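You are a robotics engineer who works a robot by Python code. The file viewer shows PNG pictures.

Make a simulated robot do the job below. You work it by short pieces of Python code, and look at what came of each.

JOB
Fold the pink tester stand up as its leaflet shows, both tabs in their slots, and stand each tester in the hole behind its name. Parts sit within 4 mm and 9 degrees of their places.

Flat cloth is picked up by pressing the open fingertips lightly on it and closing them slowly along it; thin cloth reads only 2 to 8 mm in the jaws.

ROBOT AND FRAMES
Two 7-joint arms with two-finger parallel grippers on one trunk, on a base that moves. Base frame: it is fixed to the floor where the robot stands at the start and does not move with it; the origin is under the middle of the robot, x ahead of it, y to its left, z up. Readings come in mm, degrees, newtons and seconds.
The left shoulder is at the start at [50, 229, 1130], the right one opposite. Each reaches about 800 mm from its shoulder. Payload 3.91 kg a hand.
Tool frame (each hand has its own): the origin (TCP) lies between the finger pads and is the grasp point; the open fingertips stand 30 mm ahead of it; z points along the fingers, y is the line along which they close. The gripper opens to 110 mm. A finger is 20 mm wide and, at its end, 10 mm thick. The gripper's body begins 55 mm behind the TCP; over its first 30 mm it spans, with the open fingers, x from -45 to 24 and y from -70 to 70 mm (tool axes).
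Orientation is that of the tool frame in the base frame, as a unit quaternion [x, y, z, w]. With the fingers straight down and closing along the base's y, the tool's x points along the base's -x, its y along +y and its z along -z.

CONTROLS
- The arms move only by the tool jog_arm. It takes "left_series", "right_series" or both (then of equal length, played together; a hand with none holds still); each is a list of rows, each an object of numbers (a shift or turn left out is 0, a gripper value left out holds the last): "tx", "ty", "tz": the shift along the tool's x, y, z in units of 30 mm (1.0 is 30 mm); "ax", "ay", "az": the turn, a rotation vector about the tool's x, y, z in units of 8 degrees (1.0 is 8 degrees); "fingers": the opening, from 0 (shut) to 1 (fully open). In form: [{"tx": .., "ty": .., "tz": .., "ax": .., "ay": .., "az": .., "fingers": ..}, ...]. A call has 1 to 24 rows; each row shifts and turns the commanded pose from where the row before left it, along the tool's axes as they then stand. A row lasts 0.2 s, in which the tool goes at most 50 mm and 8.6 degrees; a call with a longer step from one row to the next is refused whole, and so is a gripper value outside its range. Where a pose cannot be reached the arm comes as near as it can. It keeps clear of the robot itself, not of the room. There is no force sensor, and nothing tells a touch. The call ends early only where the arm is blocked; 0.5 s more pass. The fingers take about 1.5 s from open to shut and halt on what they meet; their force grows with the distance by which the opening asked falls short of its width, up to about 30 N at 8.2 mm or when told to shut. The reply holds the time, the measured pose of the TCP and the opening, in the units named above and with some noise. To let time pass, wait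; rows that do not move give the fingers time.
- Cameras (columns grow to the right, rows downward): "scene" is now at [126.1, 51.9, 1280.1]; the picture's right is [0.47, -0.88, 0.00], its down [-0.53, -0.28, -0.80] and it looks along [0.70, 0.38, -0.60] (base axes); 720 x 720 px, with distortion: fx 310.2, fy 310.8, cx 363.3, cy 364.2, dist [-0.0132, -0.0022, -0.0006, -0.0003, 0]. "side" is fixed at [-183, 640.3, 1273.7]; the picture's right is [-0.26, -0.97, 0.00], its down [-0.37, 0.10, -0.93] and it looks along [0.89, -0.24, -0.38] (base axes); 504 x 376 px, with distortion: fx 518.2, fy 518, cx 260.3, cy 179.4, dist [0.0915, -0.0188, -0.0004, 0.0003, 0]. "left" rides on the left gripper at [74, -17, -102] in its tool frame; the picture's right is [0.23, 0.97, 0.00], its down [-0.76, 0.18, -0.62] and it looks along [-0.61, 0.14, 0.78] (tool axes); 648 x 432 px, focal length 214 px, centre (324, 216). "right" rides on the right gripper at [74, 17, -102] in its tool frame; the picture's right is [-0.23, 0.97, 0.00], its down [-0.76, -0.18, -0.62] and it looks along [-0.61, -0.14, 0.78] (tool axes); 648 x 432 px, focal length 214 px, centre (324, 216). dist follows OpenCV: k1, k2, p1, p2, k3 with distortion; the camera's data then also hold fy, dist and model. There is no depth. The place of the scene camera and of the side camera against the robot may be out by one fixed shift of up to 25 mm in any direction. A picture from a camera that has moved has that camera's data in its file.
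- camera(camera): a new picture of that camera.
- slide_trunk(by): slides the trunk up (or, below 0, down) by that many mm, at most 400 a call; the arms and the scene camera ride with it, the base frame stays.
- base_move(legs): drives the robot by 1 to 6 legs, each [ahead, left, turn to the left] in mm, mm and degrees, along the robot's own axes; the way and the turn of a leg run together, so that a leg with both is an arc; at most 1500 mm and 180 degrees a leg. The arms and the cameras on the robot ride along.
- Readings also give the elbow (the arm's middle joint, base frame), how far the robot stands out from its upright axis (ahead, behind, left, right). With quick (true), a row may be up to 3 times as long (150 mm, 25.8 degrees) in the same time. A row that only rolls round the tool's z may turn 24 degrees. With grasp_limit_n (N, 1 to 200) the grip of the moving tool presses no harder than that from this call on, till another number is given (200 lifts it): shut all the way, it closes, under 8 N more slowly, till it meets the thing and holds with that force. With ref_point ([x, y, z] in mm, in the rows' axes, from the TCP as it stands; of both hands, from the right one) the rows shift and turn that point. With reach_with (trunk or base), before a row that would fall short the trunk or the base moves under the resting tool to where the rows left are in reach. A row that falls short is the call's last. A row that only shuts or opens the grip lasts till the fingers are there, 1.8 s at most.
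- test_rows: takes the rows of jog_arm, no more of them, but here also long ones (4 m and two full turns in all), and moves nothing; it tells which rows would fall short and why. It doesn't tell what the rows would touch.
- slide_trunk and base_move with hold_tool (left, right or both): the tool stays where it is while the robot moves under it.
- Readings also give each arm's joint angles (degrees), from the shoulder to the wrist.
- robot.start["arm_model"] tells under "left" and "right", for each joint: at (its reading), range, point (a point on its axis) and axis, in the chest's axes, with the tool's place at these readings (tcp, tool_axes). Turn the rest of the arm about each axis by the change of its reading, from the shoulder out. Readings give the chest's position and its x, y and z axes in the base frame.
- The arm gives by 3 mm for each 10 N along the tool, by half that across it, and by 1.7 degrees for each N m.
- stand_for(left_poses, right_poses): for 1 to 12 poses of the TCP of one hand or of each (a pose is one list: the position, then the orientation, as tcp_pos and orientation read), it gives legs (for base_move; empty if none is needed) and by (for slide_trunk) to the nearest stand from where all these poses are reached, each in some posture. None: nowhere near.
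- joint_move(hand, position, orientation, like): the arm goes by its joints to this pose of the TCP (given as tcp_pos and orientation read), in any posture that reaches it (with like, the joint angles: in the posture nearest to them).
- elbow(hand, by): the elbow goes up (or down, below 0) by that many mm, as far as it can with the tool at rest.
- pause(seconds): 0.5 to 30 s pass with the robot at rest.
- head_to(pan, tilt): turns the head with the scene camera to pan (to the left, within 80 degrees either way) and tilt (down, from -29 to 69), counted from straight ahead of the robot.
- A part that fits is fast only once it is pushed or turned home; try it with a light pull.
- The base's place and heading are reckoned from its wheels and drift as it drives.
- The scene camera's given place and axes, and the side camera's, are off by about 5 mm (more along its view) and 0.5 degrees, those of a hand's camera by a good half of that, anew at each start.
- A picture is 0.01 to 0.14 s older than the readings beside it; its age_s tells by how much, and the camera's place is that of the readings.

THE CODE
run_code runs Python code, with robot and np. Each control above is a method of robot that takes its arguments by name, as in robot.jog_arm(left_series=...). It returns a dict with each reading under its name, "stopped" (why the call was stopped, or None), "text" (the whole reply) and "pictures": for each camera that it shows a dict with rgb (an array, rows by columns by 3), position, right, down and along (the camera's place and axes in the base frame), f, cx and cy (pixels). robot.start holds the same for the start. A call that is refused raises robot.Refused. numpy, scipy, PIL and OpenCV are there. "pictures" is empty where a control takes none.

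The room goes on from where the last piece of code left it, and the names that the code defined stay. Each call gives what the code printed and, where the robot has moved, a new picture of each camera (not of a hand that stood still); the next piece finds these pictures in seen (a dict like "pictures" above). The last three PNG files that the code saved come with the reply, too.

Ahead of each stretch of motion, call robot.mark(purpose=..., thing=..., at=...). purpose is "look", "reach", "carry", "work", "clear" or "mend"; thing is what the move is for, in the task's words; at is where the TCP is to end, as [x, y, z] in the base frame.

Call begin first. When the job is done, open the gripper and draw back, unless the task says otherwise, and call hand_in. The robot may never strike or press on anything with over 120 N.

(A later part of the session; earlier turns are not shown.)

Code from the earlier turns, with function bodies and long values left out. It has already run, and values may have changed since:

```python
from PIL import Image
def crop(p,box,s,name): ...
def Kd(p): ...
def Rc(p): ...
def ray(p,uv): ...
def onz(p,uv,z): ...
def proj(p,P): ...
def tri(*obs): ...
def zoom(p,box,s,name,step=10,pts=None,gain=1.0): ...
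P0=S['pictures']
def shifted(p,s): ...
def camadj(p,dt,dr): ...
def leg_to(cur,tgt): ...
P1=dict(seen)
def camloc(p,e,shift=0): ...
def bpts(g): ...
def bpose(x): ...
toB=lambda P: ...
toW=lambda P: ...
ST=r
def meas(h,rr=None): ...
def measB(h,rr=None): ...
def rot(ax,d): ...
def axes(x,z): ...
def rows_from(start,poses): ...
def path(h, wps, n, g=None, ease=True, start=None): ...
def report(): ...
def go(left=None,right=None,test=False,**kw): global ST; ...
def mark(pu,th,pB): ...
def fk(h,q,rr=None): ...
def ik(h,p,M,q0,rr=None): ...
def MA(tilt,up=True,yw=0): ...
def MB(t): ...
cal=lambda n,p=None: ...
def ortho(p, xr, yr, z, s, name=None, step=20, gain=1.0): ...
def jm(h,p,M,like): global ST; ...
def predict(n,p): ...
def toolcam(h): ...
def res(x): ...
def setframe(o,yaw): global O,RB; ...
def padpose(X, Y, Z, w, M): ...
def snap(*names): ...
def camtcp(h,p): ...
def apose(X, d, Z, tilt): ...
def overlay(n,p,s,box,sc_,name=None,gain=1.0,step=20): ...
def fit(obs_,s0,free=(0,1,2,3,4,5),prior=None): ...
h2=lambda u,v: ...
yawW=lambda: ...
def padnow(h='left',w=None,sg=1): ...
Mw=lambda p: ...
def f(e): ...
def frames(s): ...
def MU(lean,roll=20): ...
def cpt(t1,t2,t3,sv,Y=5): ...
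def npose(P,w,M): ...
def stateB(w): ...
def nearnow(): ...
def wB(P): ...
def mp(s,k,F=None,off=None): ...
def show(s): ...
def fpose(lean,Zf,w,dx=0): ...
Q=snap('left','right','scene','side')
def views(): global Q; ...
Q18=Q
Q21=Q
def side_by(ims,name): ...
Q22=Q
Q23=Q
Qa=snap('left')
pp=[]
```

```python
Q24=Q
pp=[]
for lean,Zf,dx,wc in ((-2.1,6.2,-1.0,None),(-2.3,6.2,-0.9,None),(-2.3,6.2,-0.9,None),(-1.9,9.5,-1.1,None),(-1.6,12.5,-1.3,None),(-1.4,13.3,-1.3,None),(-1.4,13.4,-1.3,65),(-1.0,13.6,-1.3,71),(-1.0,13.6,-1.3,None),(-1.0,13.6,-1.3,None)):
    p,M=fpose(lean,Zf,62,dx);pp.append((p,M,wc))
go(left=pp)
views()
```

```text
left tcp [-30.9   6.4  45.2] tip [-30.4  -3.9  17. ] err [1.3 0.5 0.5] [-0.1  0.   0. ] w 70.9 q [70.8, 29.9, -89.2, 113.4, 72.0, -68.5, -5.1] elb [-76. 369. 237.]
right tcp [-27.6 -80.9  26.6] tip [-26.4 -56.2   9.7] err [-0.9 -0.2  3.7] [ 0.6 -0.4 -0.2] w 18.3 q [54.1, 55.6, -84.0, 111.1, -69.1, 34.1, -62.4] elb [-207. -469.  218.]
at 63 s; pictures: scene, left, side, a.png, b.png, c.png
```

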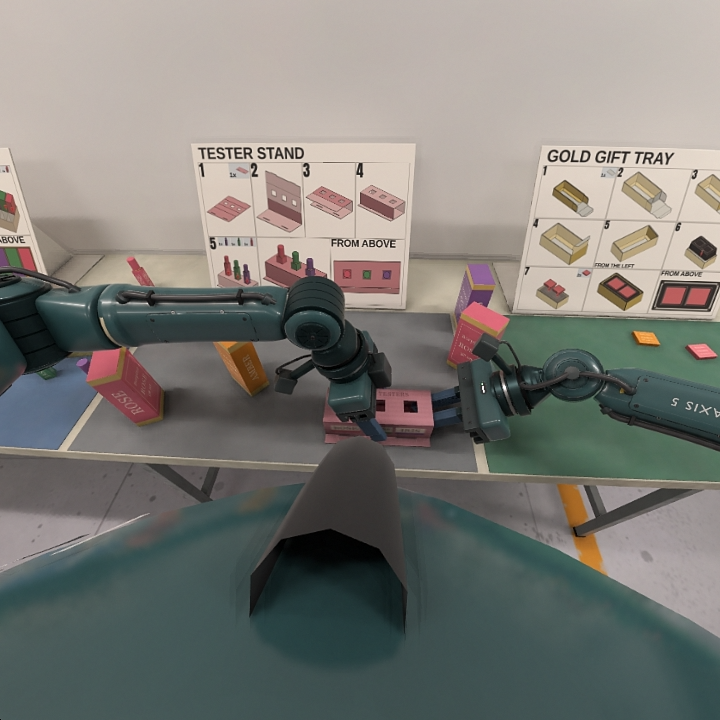

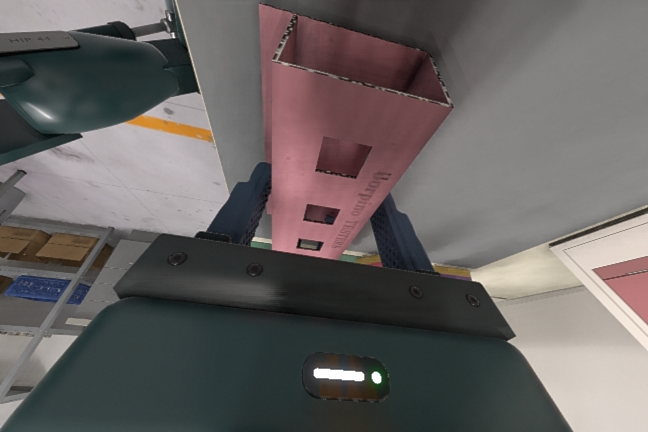

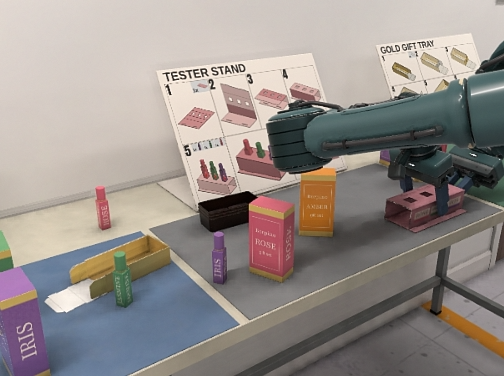

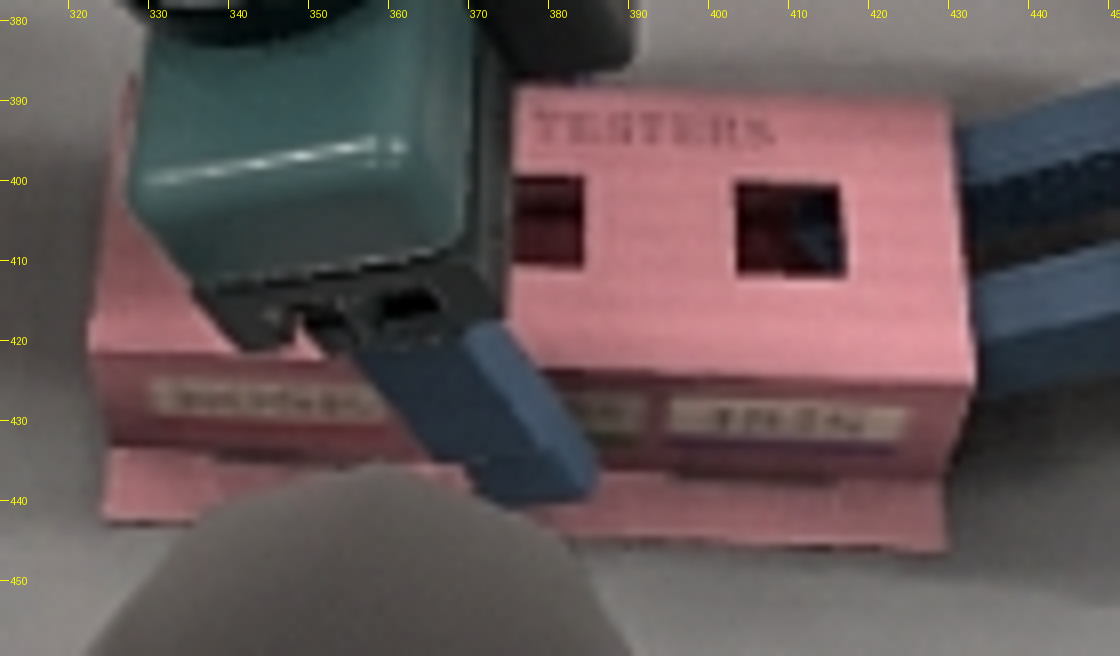

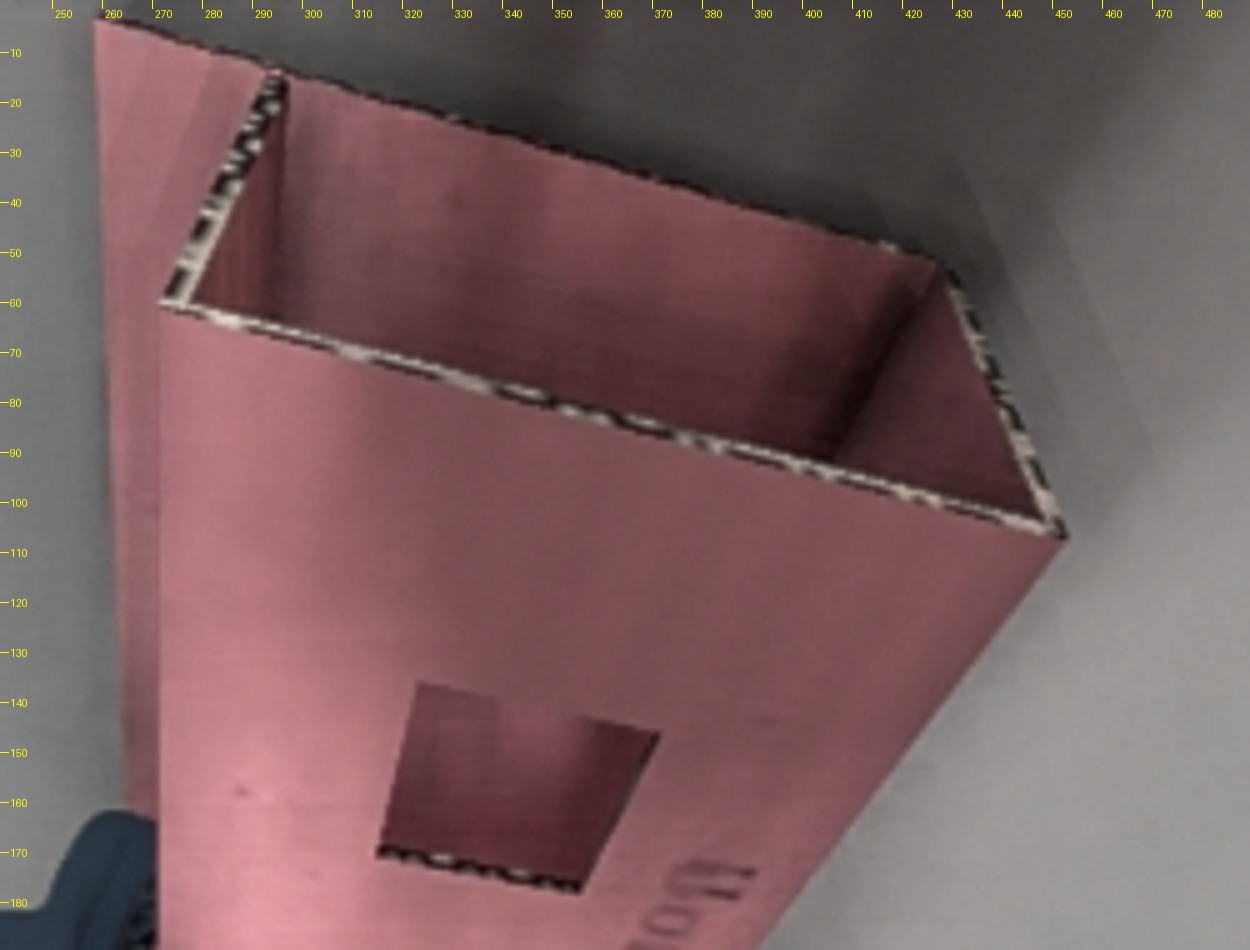

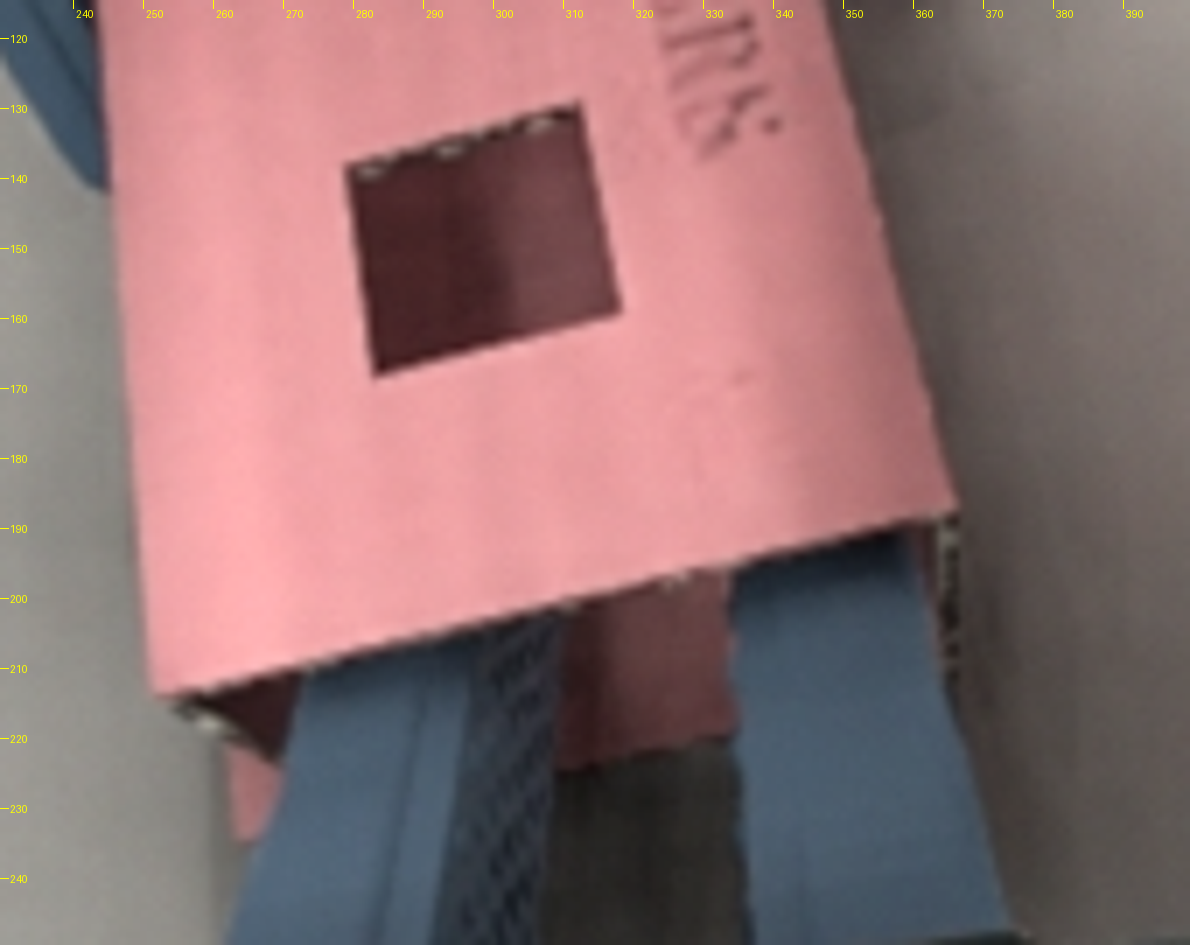

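```python
Q25=Q
mark('work','pink tester stand: light pull on the tabs',fpose(1,16,62,-1.3)[0])
p,M=fpose(-1.0,13.6,62,-1.3)
pp=[(p,M,57)]
for lean,Zf,dx in ((-1.0,13.7,-1.3),(-0.4,14.4,-1.4),(0.3,15.2,-1.6),(1.0,16.0,-1.9)):
    p,M=fpose(lean,Zf,62,dx);pp.append((p,M,None))
go(left=pp,grasp_limit_n=3)
views()
side_by([zoom(q['left'],(250,0,310,45),8,None,gain=1.4) for q in(Q24,Q25,Q)],'c.png')
```

```text
left tcp [-30.8   4.9  48.1] tip [-31.3  -5.4  19.9] err [ 0.3 -1.  -0. ] [-0.   0.1  0.3] w 61.9 q [70.9, 29.7, -88.4, 112.2, 74.8, -69.2, -6.1] elb [-78. 369. 241.]
right tcp [-27.5 -80.8  26.7] tip [-26.3 -56.1   9.8] err [-0.8 -0.1  3.8] [ 0.6 -0.4 -0.2] w 18.3 q [54.1, 55.6, -84.0, 111.2, -69.0, 34.2, -62.4] elb [-207. -469.  218.]
at 65 s; pictures: scene, left, side, a.png, b.png, c.png
```

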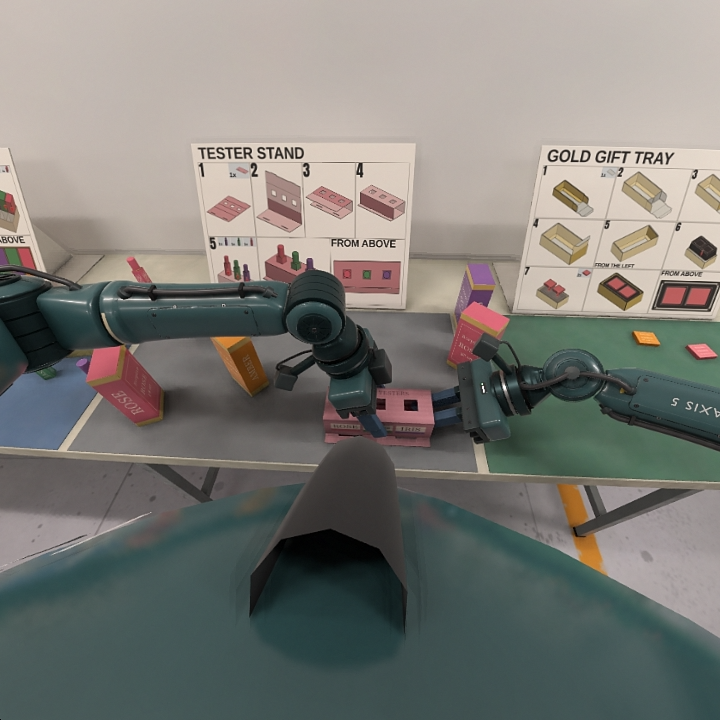

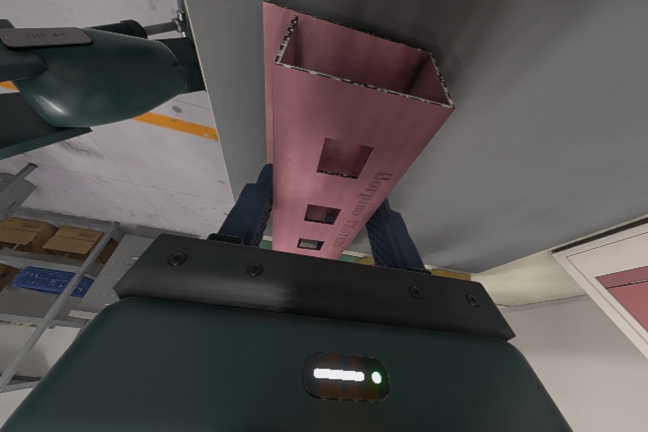

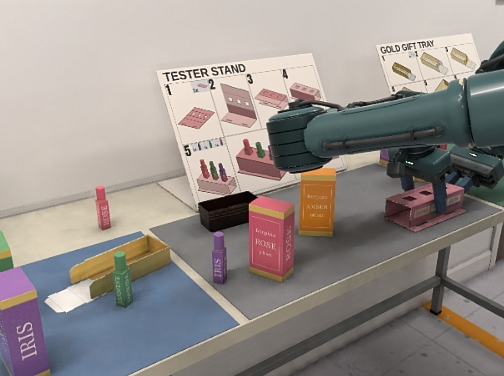

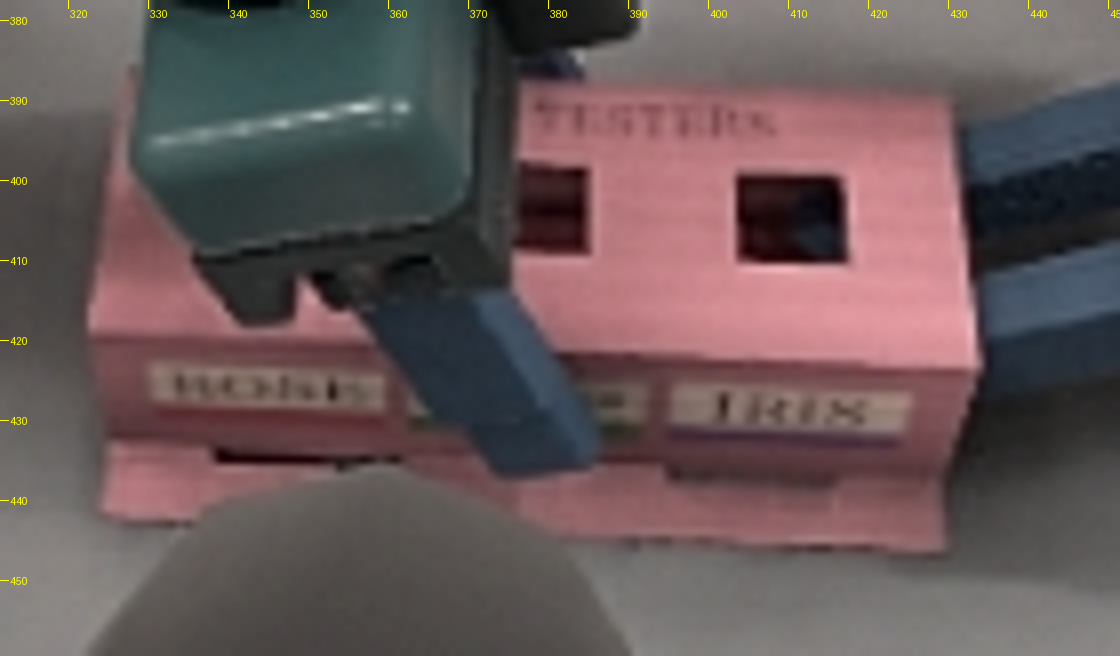

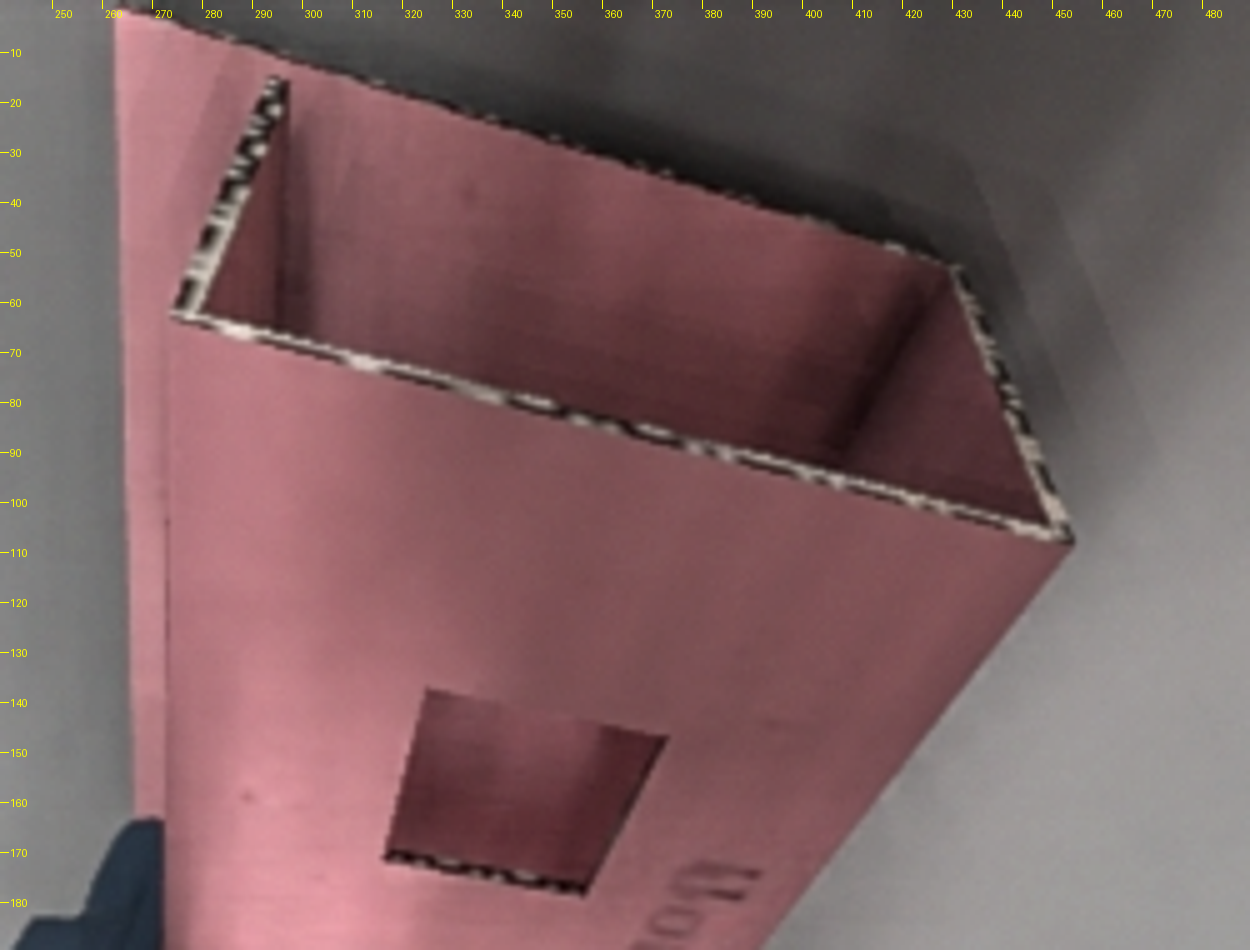

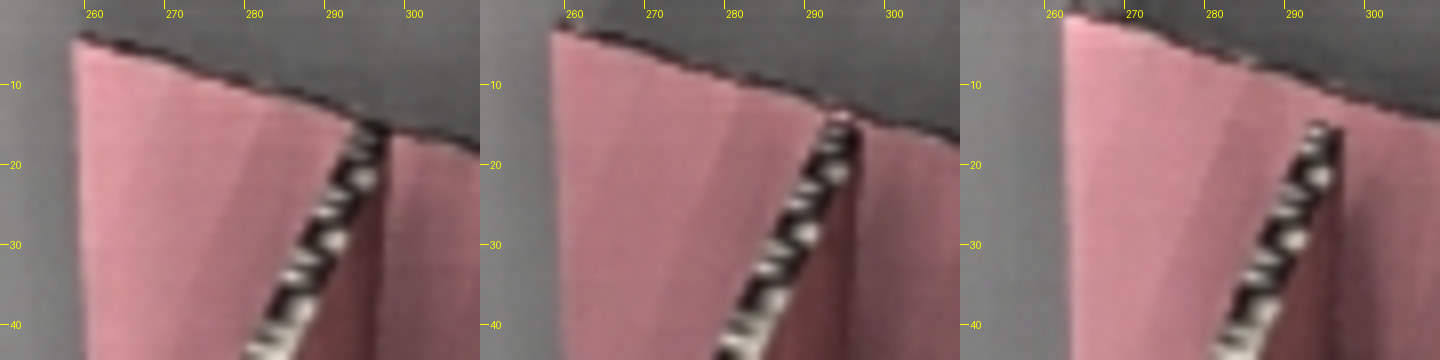

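```python
Q26=Q
pp=[]
for lean,Zf,dx in ((5,14.6,-1.7),(10,14,-1.5),(14,13.8,-1.4),(12,13.8,-1.4),(7.5,13.7,-1.5),(3.8,13.6,-1.6),(1.6,13.5,-1.6)):
    p,M=fpose(lean,Zf,62,dx);pp.append((p,M,None))
mark('work','pink tester stand: press the tabs home again',pp[-1][0])
go(left=pp,grasp_limit_n=5)
views()
side_by([zoom(q['left'],(250,0,310,45),8,None,gain=1.4) for q in(Q22,Q26,Q)],'c.png')
```

```text
left tcp [-29.2   5.7  47.4] tip [-30.   -4.5  19.2] err [ 1.2 -0.1  1.5] [0.  0.  0.3] w 61.9 q [71.6, 29.6, -89.2, 111.5, 76.1, -68.5, -6.7] elb [-76. 367. 239.]
right tcp [-27.6 -80.9  26.6] tip [-26.4 -56.2   9.7] err [-0.9 -0.2  3.7] [ 0.6 -0.4 -0.2] w 18.2 q [54.1, 55.6, -84.0, 111.1, -69.1, 34.1, -62.4] elb [-207. -469.  218.]
at 67 s; pictures: scene, side, a.png, b.png, c.png
```

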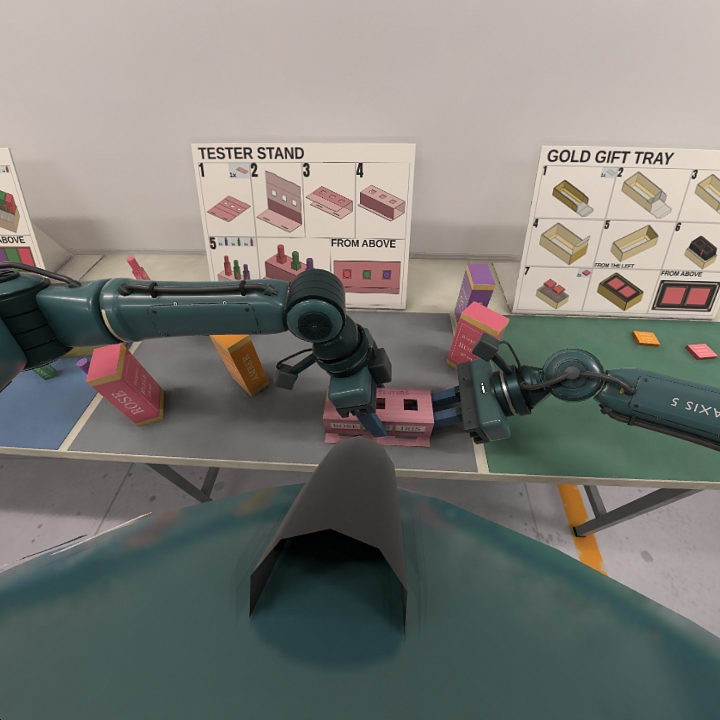

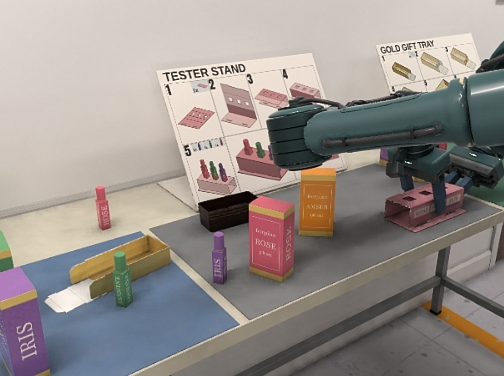

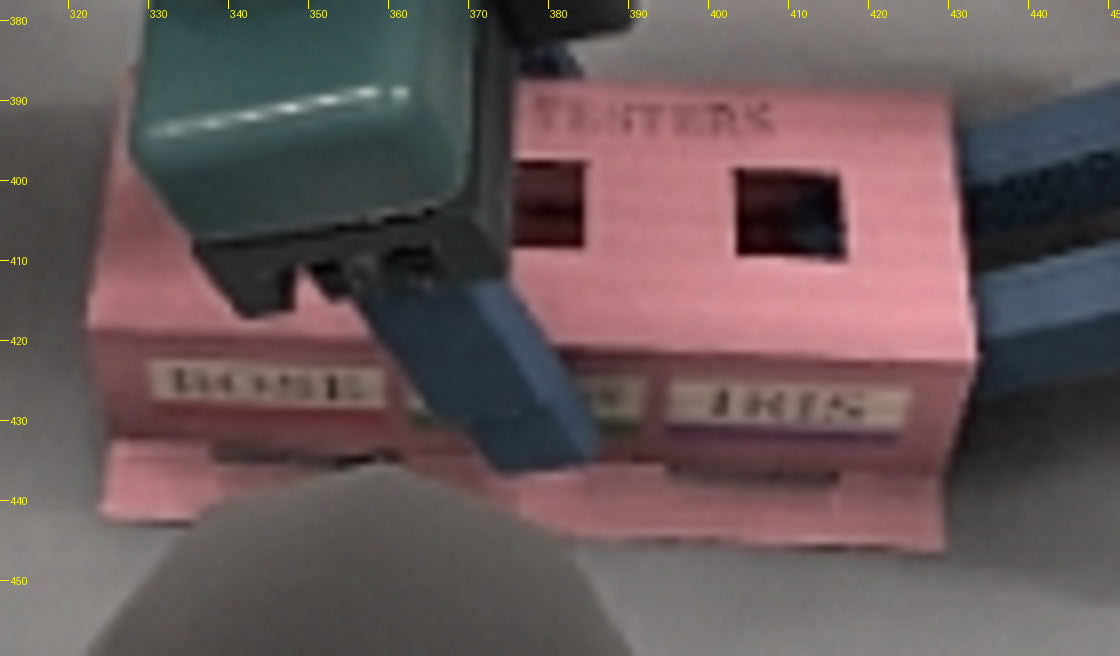

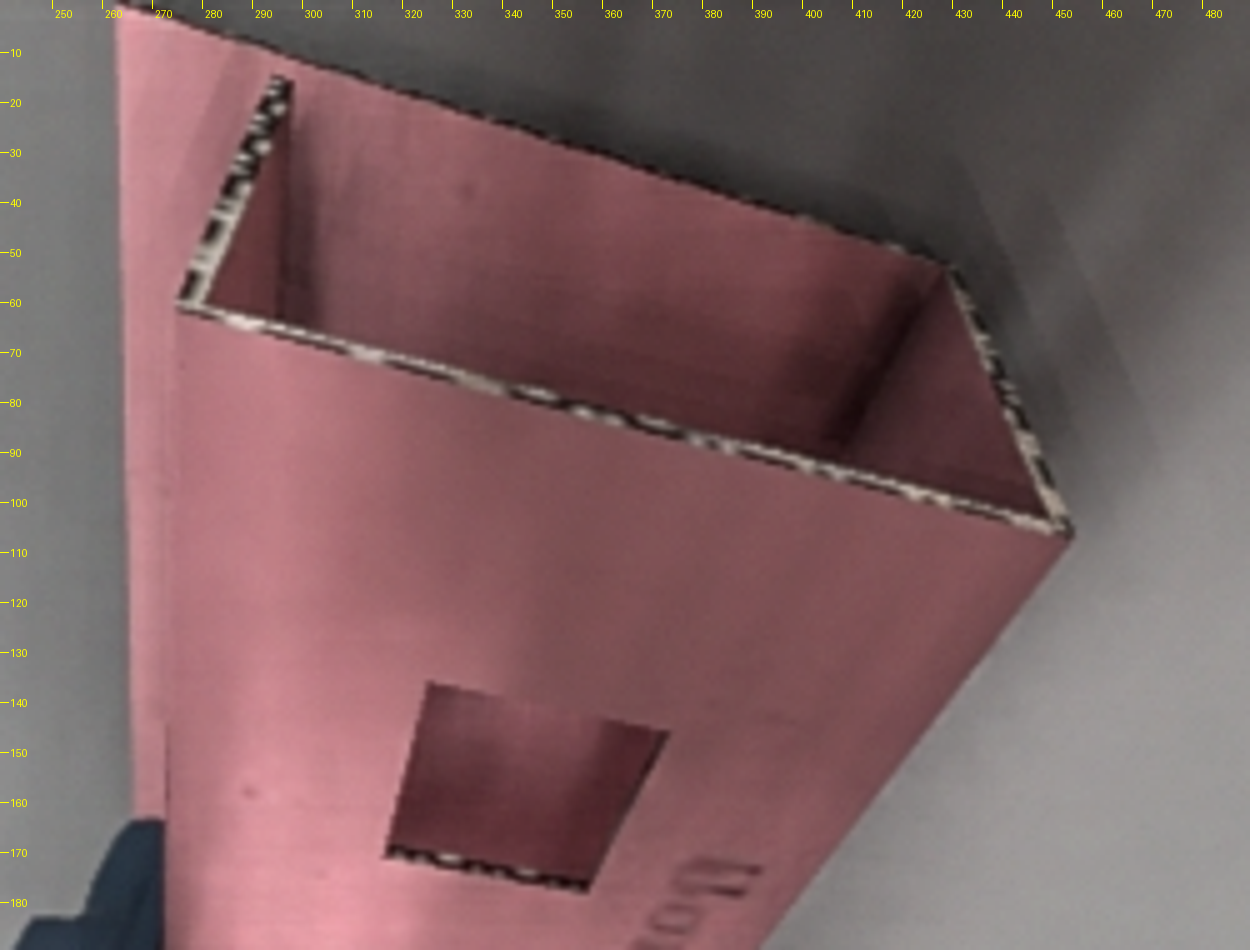

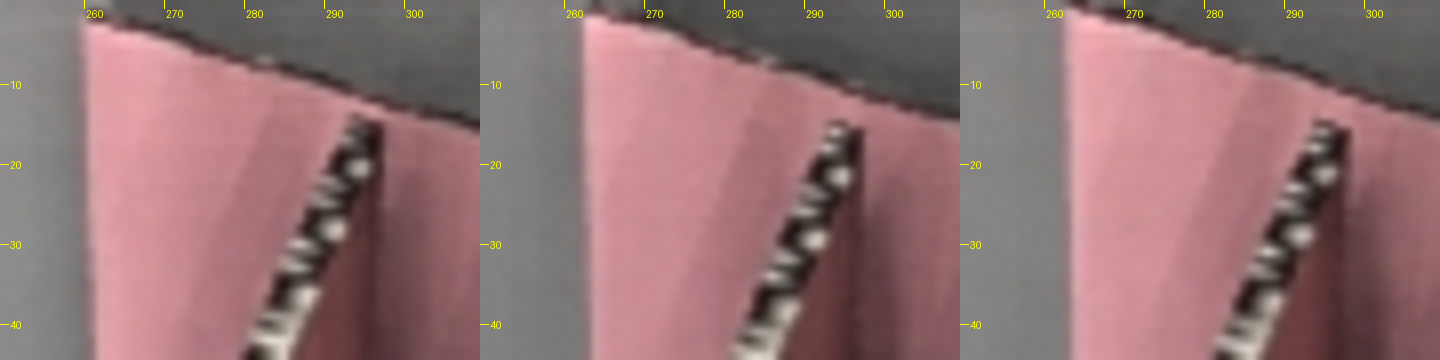

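```python
Q27=Q
pp=[]
for lean,Zf,dx in ((0.5,13.4,-1.6),(-0.7,13.1,-1.6),(-1.7,12.6,-1.5),(-2.3,11.6,-1.3),(-1.6,9.9,-1.3)):
    p,M=fpose(lean,Zf,62,dx);pp.append((p,M,None))
go(left=pp)
views()
side_by([zoom(q['left'],(250,0,310,45),8,None,gain=1.4) for q in(Q24,Q27,Q)],'c.png')
```

```text
left tcp [-32.3   7.8  42.8] tip [-31.5  -2.6  14.7] err [0.2 1.9 2.1] [-0.3 -0.1  0.2] w 62.0 q [71.2, 30.0, -90.2, 113.9, 70.8, -67.6, -4.1] elb [-77. 368. 237.]
right tcp [-27.6 -80.9  26.6] tip [-26.4 -56.2   9.7] err [-0.9 -0.2  3.7] [ 0.6 -0.4 -0.2] w 18.2 q [54.1, 55.6, -84.0, 111.1, -69.1, 34.1, -62.4] elb [-207. -469.  218.]
at 68 s; pictures: scene, left, side, a.png, b.png, c.png
```

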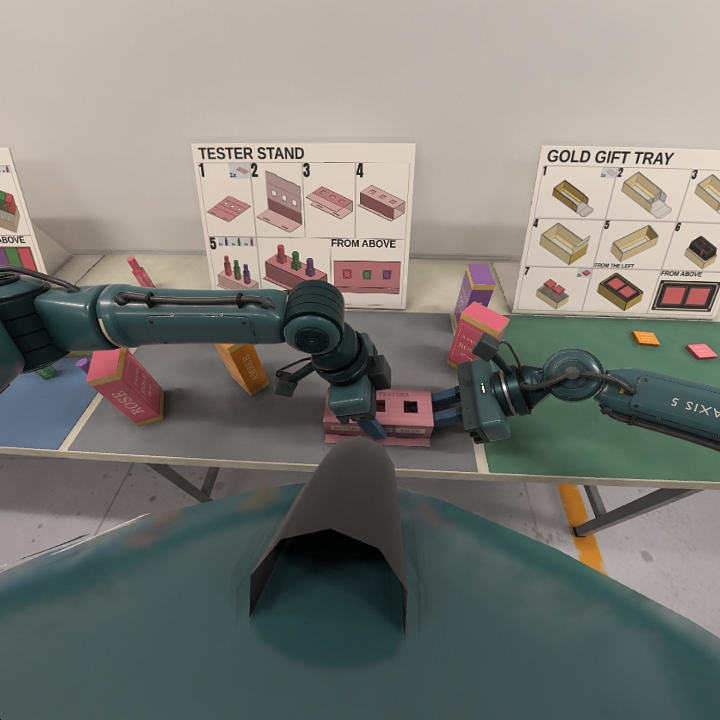

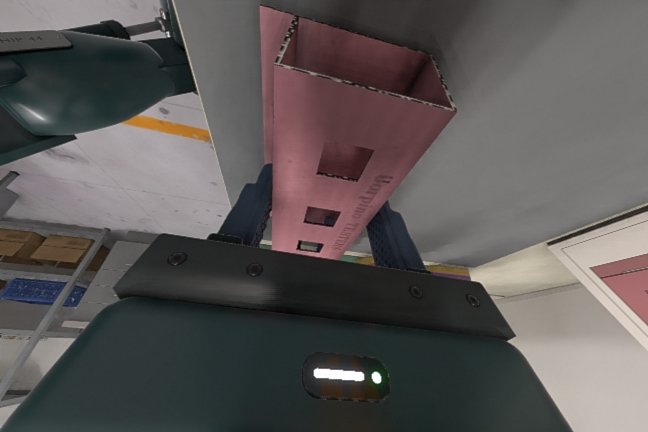

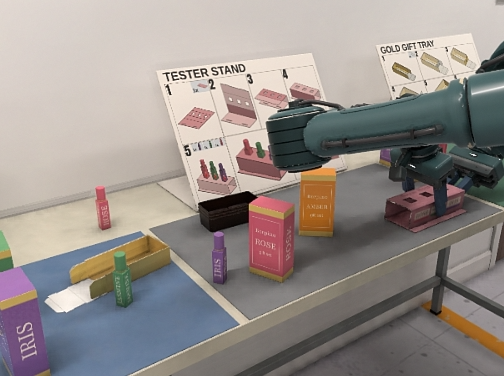

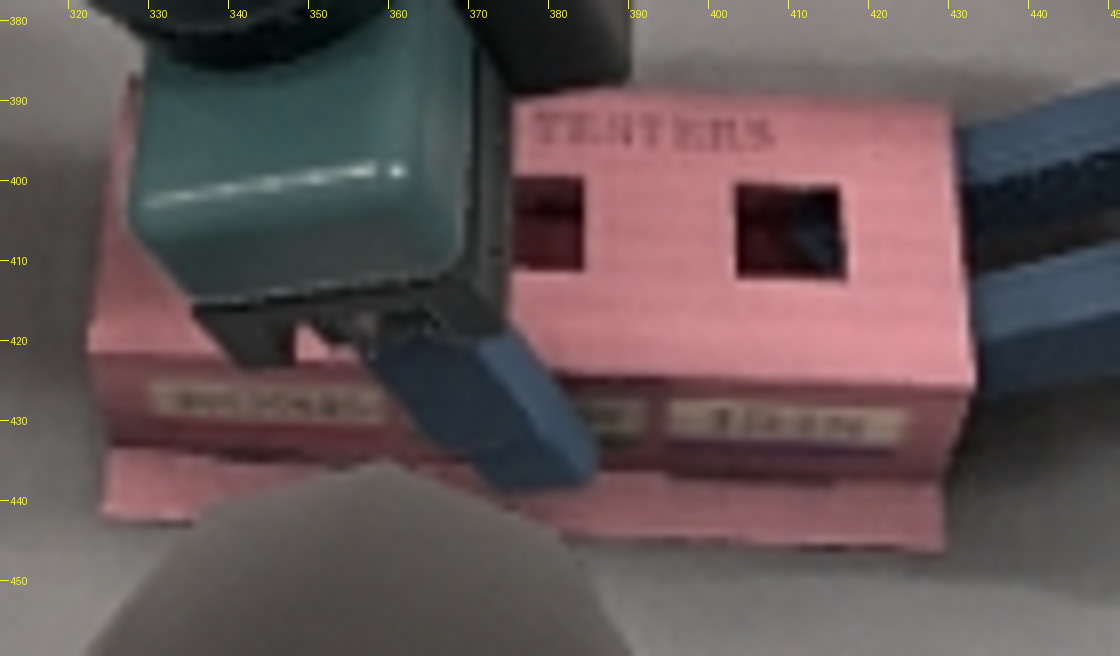

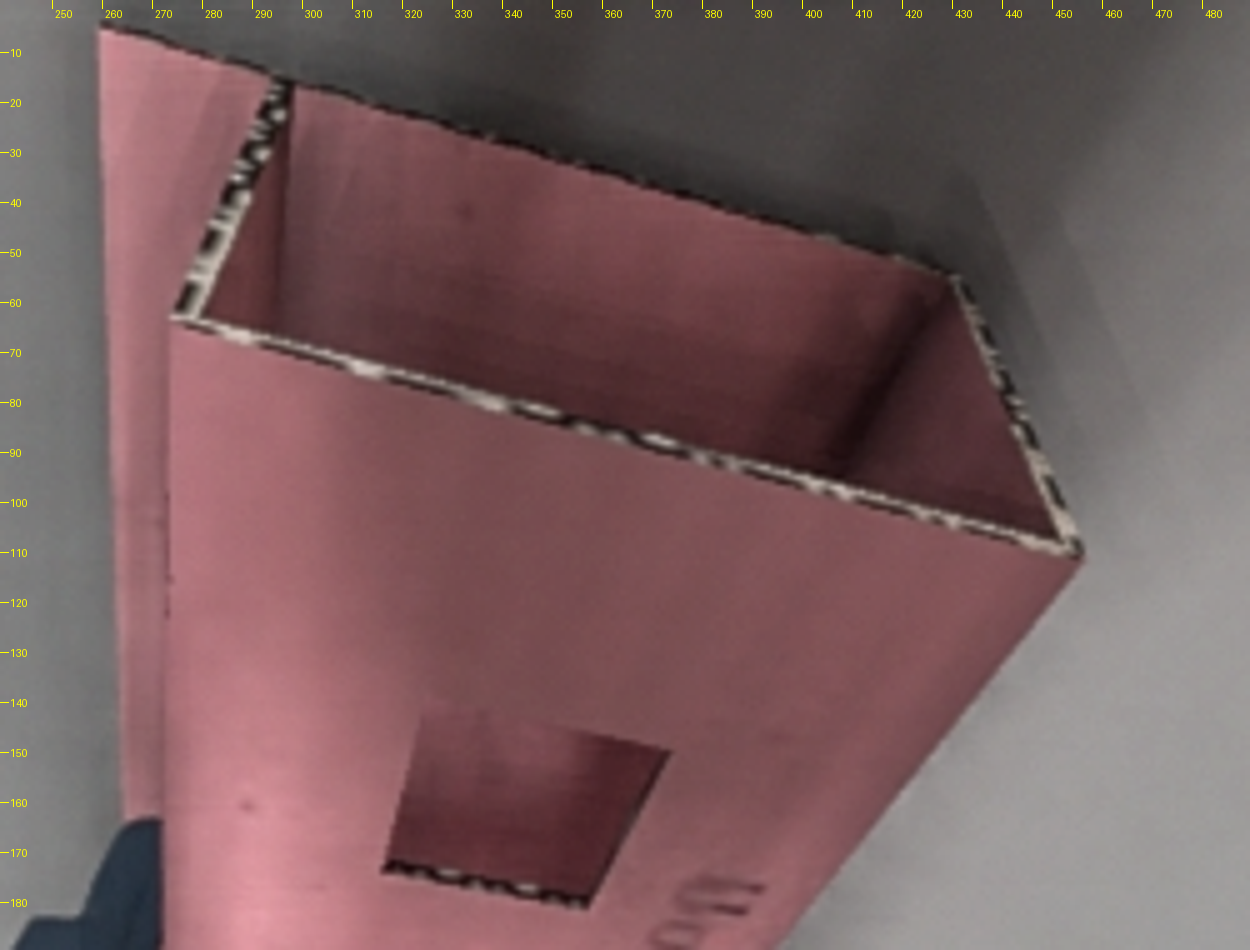

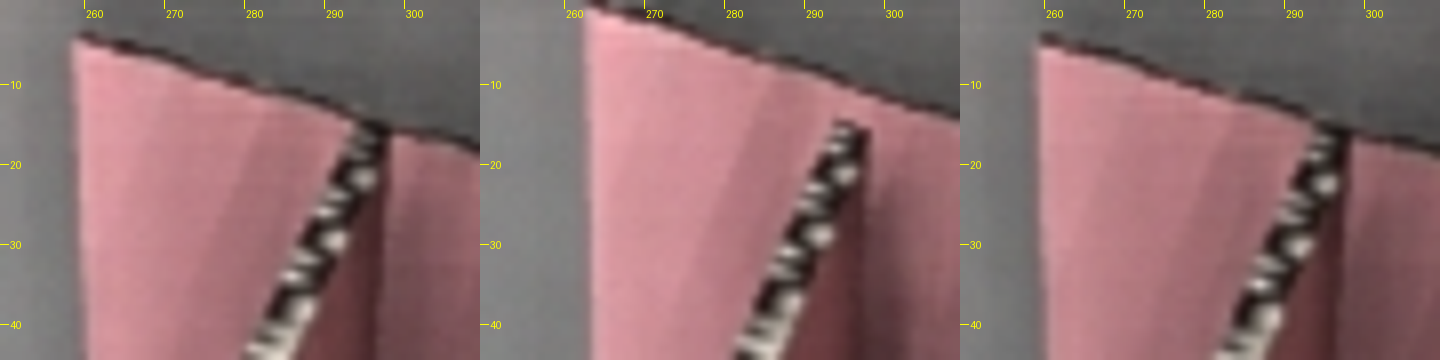

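```python
Q28=Q
mark('work','pink tester stand: press the tabs home',fpose(-3.1,3.2,62,-0.6)[0])
pp=[]
for lean,Zf,dx,wc in ((-1.7,9.7,-1.3,50),(-1.8,9.2,-1.2,None),(-2.2,7.3,-1.0,None),(-2.7,5.0,-0.8,None),(-3.1,3.2,-0.6,None)):
    p,M=fpose(lean,Zf,62,dx);pp.append((p,M,wc))
pp+=[(p,M,None)]*10
go(left=pp,grasp_limit_n=27)
Qa=snap('left')
pp=[]
for lean,Zf,dx,wc in ((-2.5,6.5,-0.9,None),(-1.9,10,-1.2,None),(-1.6,11.4,-1.3,None),(-1.6,11.6,-1.3,66),(-1.2,12.5,-1.3,74),(-0.6,15,-1.3,80),(0,20,-1.3,None)):
    p,M=fpose(lean,Zf,62,dx);pp.append((p,M,wc))
mark('clear','pink tester stand',pp[-1][0])
go(left=pp)
views()
side_by([zoom(q['left'],(250,0,310,45),8,None,gain=1.4) for q in(Q25,Qa,Q)],'c.png')
```

```text
left tcp [-32.4   7.7  42.5] tip [-31.2  -2.7  14.4] err [0.2 1.8 9.4] [-0.2  0.9  0.2] w 61.0 q [71.0, 30.1, -90.2, 114.0, 70.4, -67.4, -4.2] elb [-78. 371. 234.]
right tcp [-28.5 -80.7  26.9] tip [-27.3 -56.    9.9] err [-1.8  0.1  4. ] [ 0.6 -0.5 -0. ] w 18.2 q [54.1, 55.5, -84.0, 111.1, -69.1, 34.1, -62.4] elb [-207. -469.  218.]
left tcp [-30.4   6.5  52.7] tip [-30.5  -3.8  24.5] err [1.  0.7 1.1] [-0.2  0.   0. ] w 79.9 q [71.8, 30.1, -88.9, 113.3, 74.2, -68.8, -5.3] elb [-75. 369. 243.]
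right tcp [-28.  -80.8  26.9] tip [-26.9 -56.1   9.9] err [-1.3 -0.   4. ] [ 0.5 -0.4  0. ] w 18.3 q [54.1, 55.6, -84.0, 111.2, -69.1, 34.2, -62.3] elb [-207. -469.  218.]
at 73 s; pictures: scene, left, side, a.png, b.png, c.png
```

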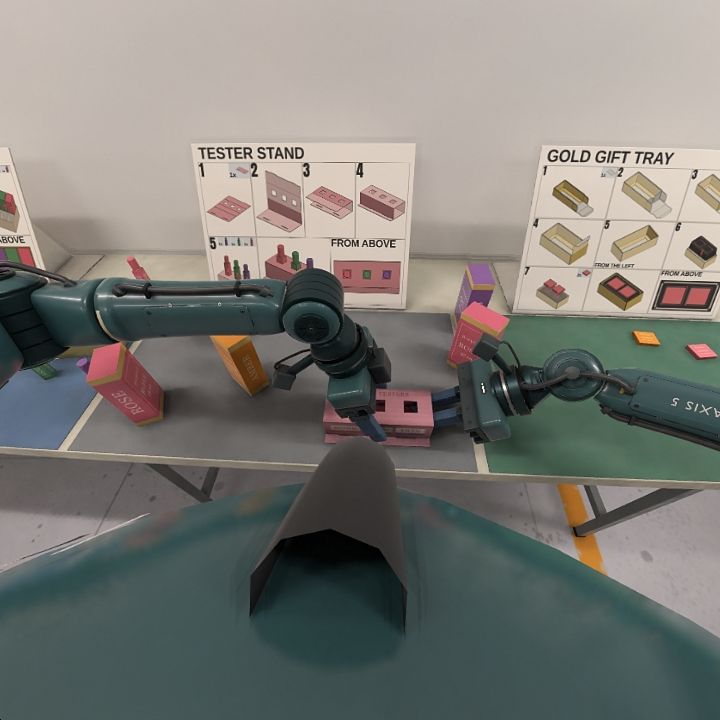

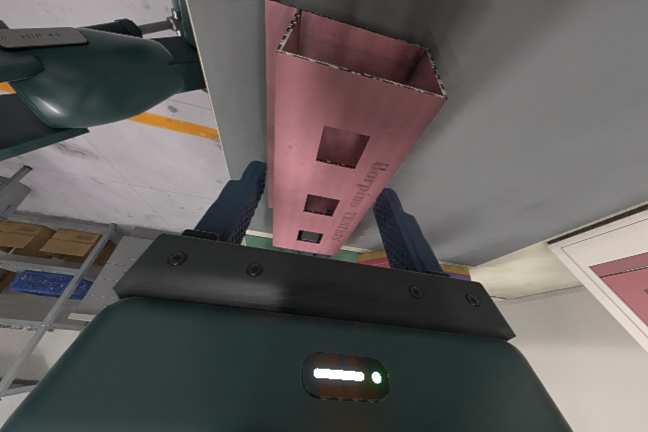

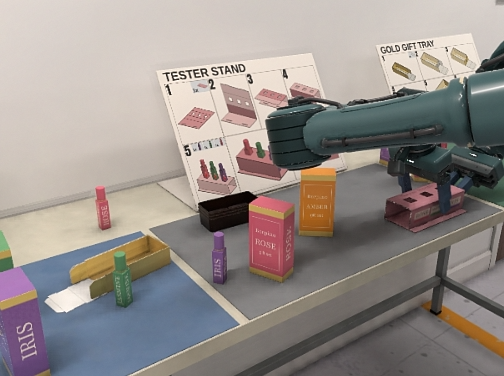

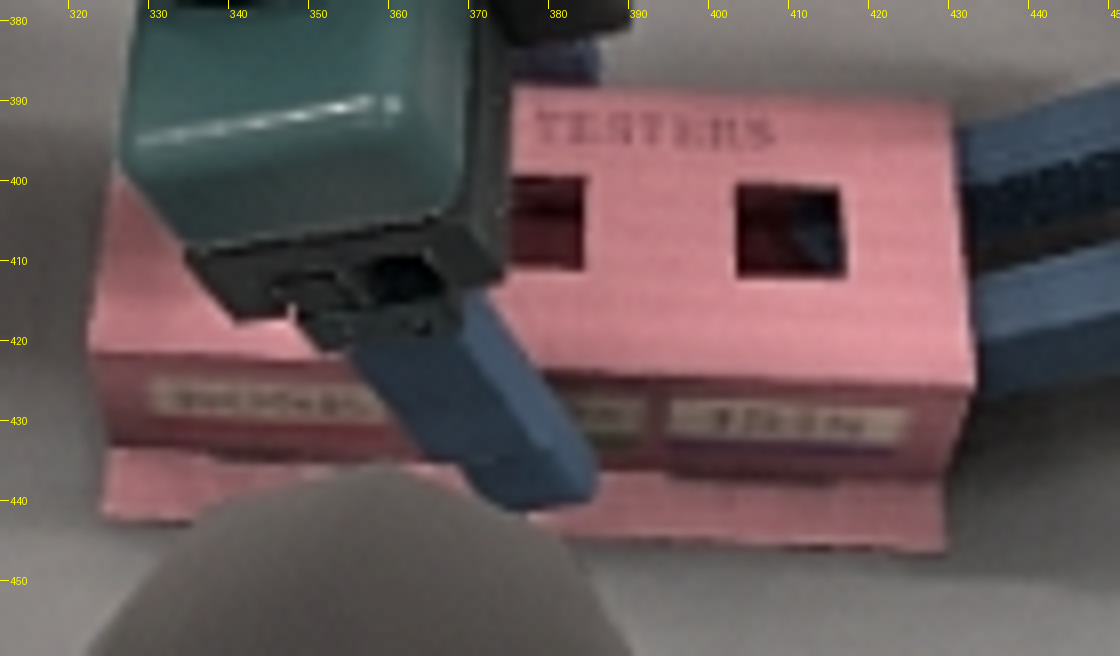

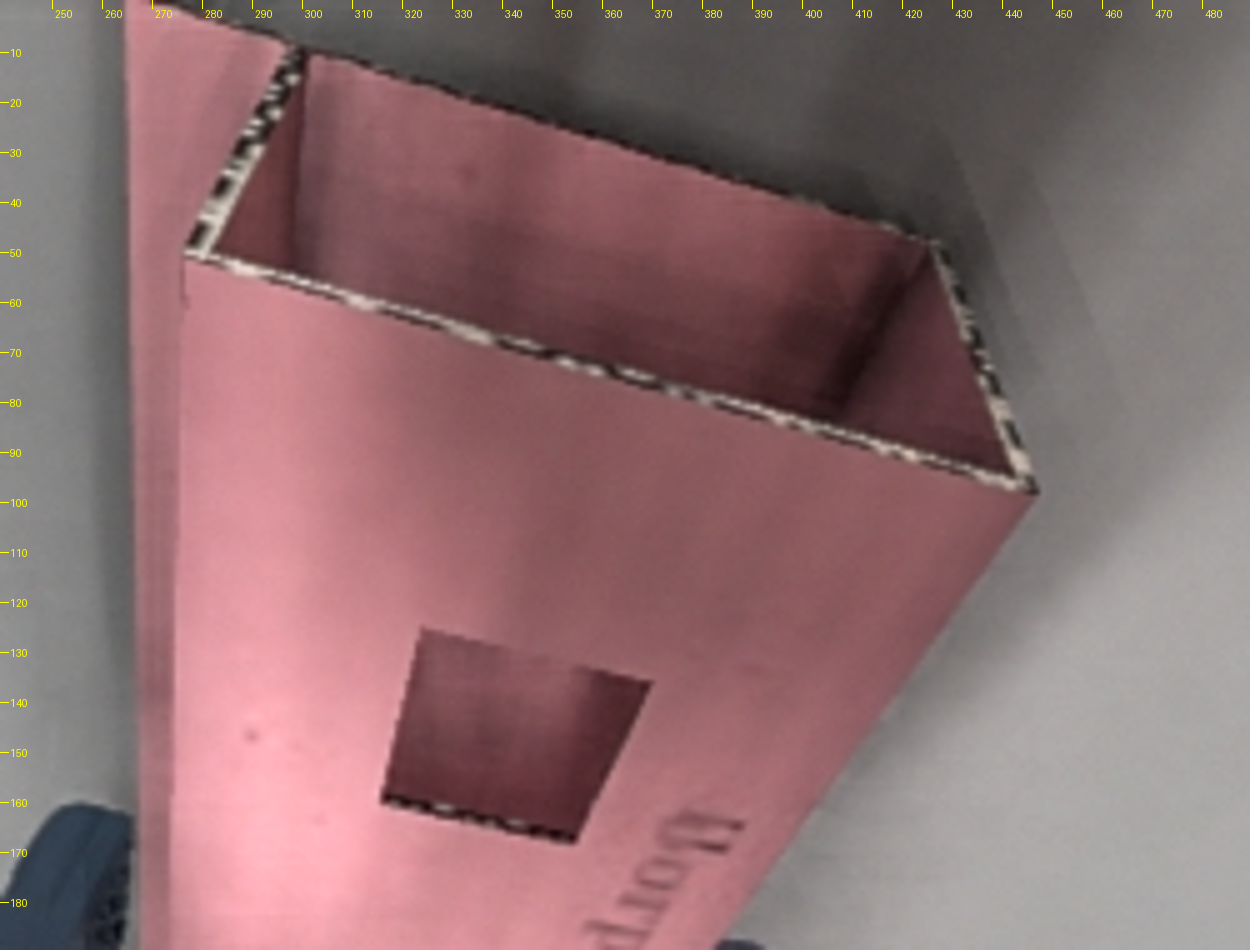

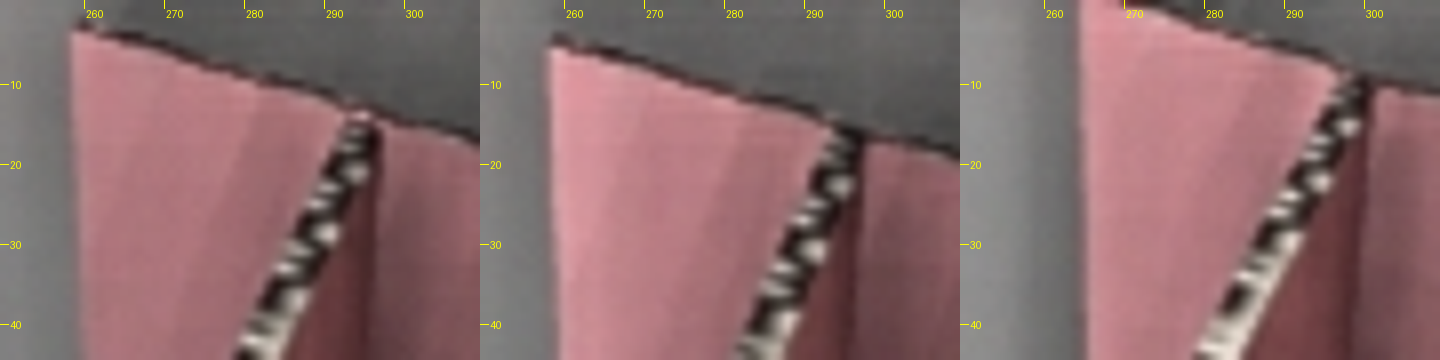

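```python
Q29=Q
def tiles(items,name):
    ims=[zoom(p,(int(c[0]-r),int(c[1]-r),int(c[0]+r),int(c[1]+r)),400/(2*r),None,10,gain=1.25) for p,c,r in items]
    o=Image.new('RGB',(400*len(ims),400))
    for i,m in enumerate(ims):o.paste(m,(400*i,0))
    o.save(name)
tiles([(P1['left'],(352,121),20),(P0['left'],(355,196),22),(Q['side'],(219,258),32)],'a.png')
tiles([(P1['left'],(436,160),22),(P0['left'],(436,201),24),(Q['side'],(122,280),33)],'b.png')
tiles([(P1['left'],(352,254),16),(P1['right'],(616,218),32),(Q['side'],(102,208),27)],'c.png')
print(toB([*ST['robot x, y, heading'][:2],0]),ST['robot x, y, heading'],yawW(),ST['stands out'])
```

```text
[-399.57   14.47 -800.  ] [292.8, -51.6, 19.2] 20.660056418302794 [432.0, 295.0, 423.0, 537.0]
at 73 s; pictures: a.png, b.png, c.png
```

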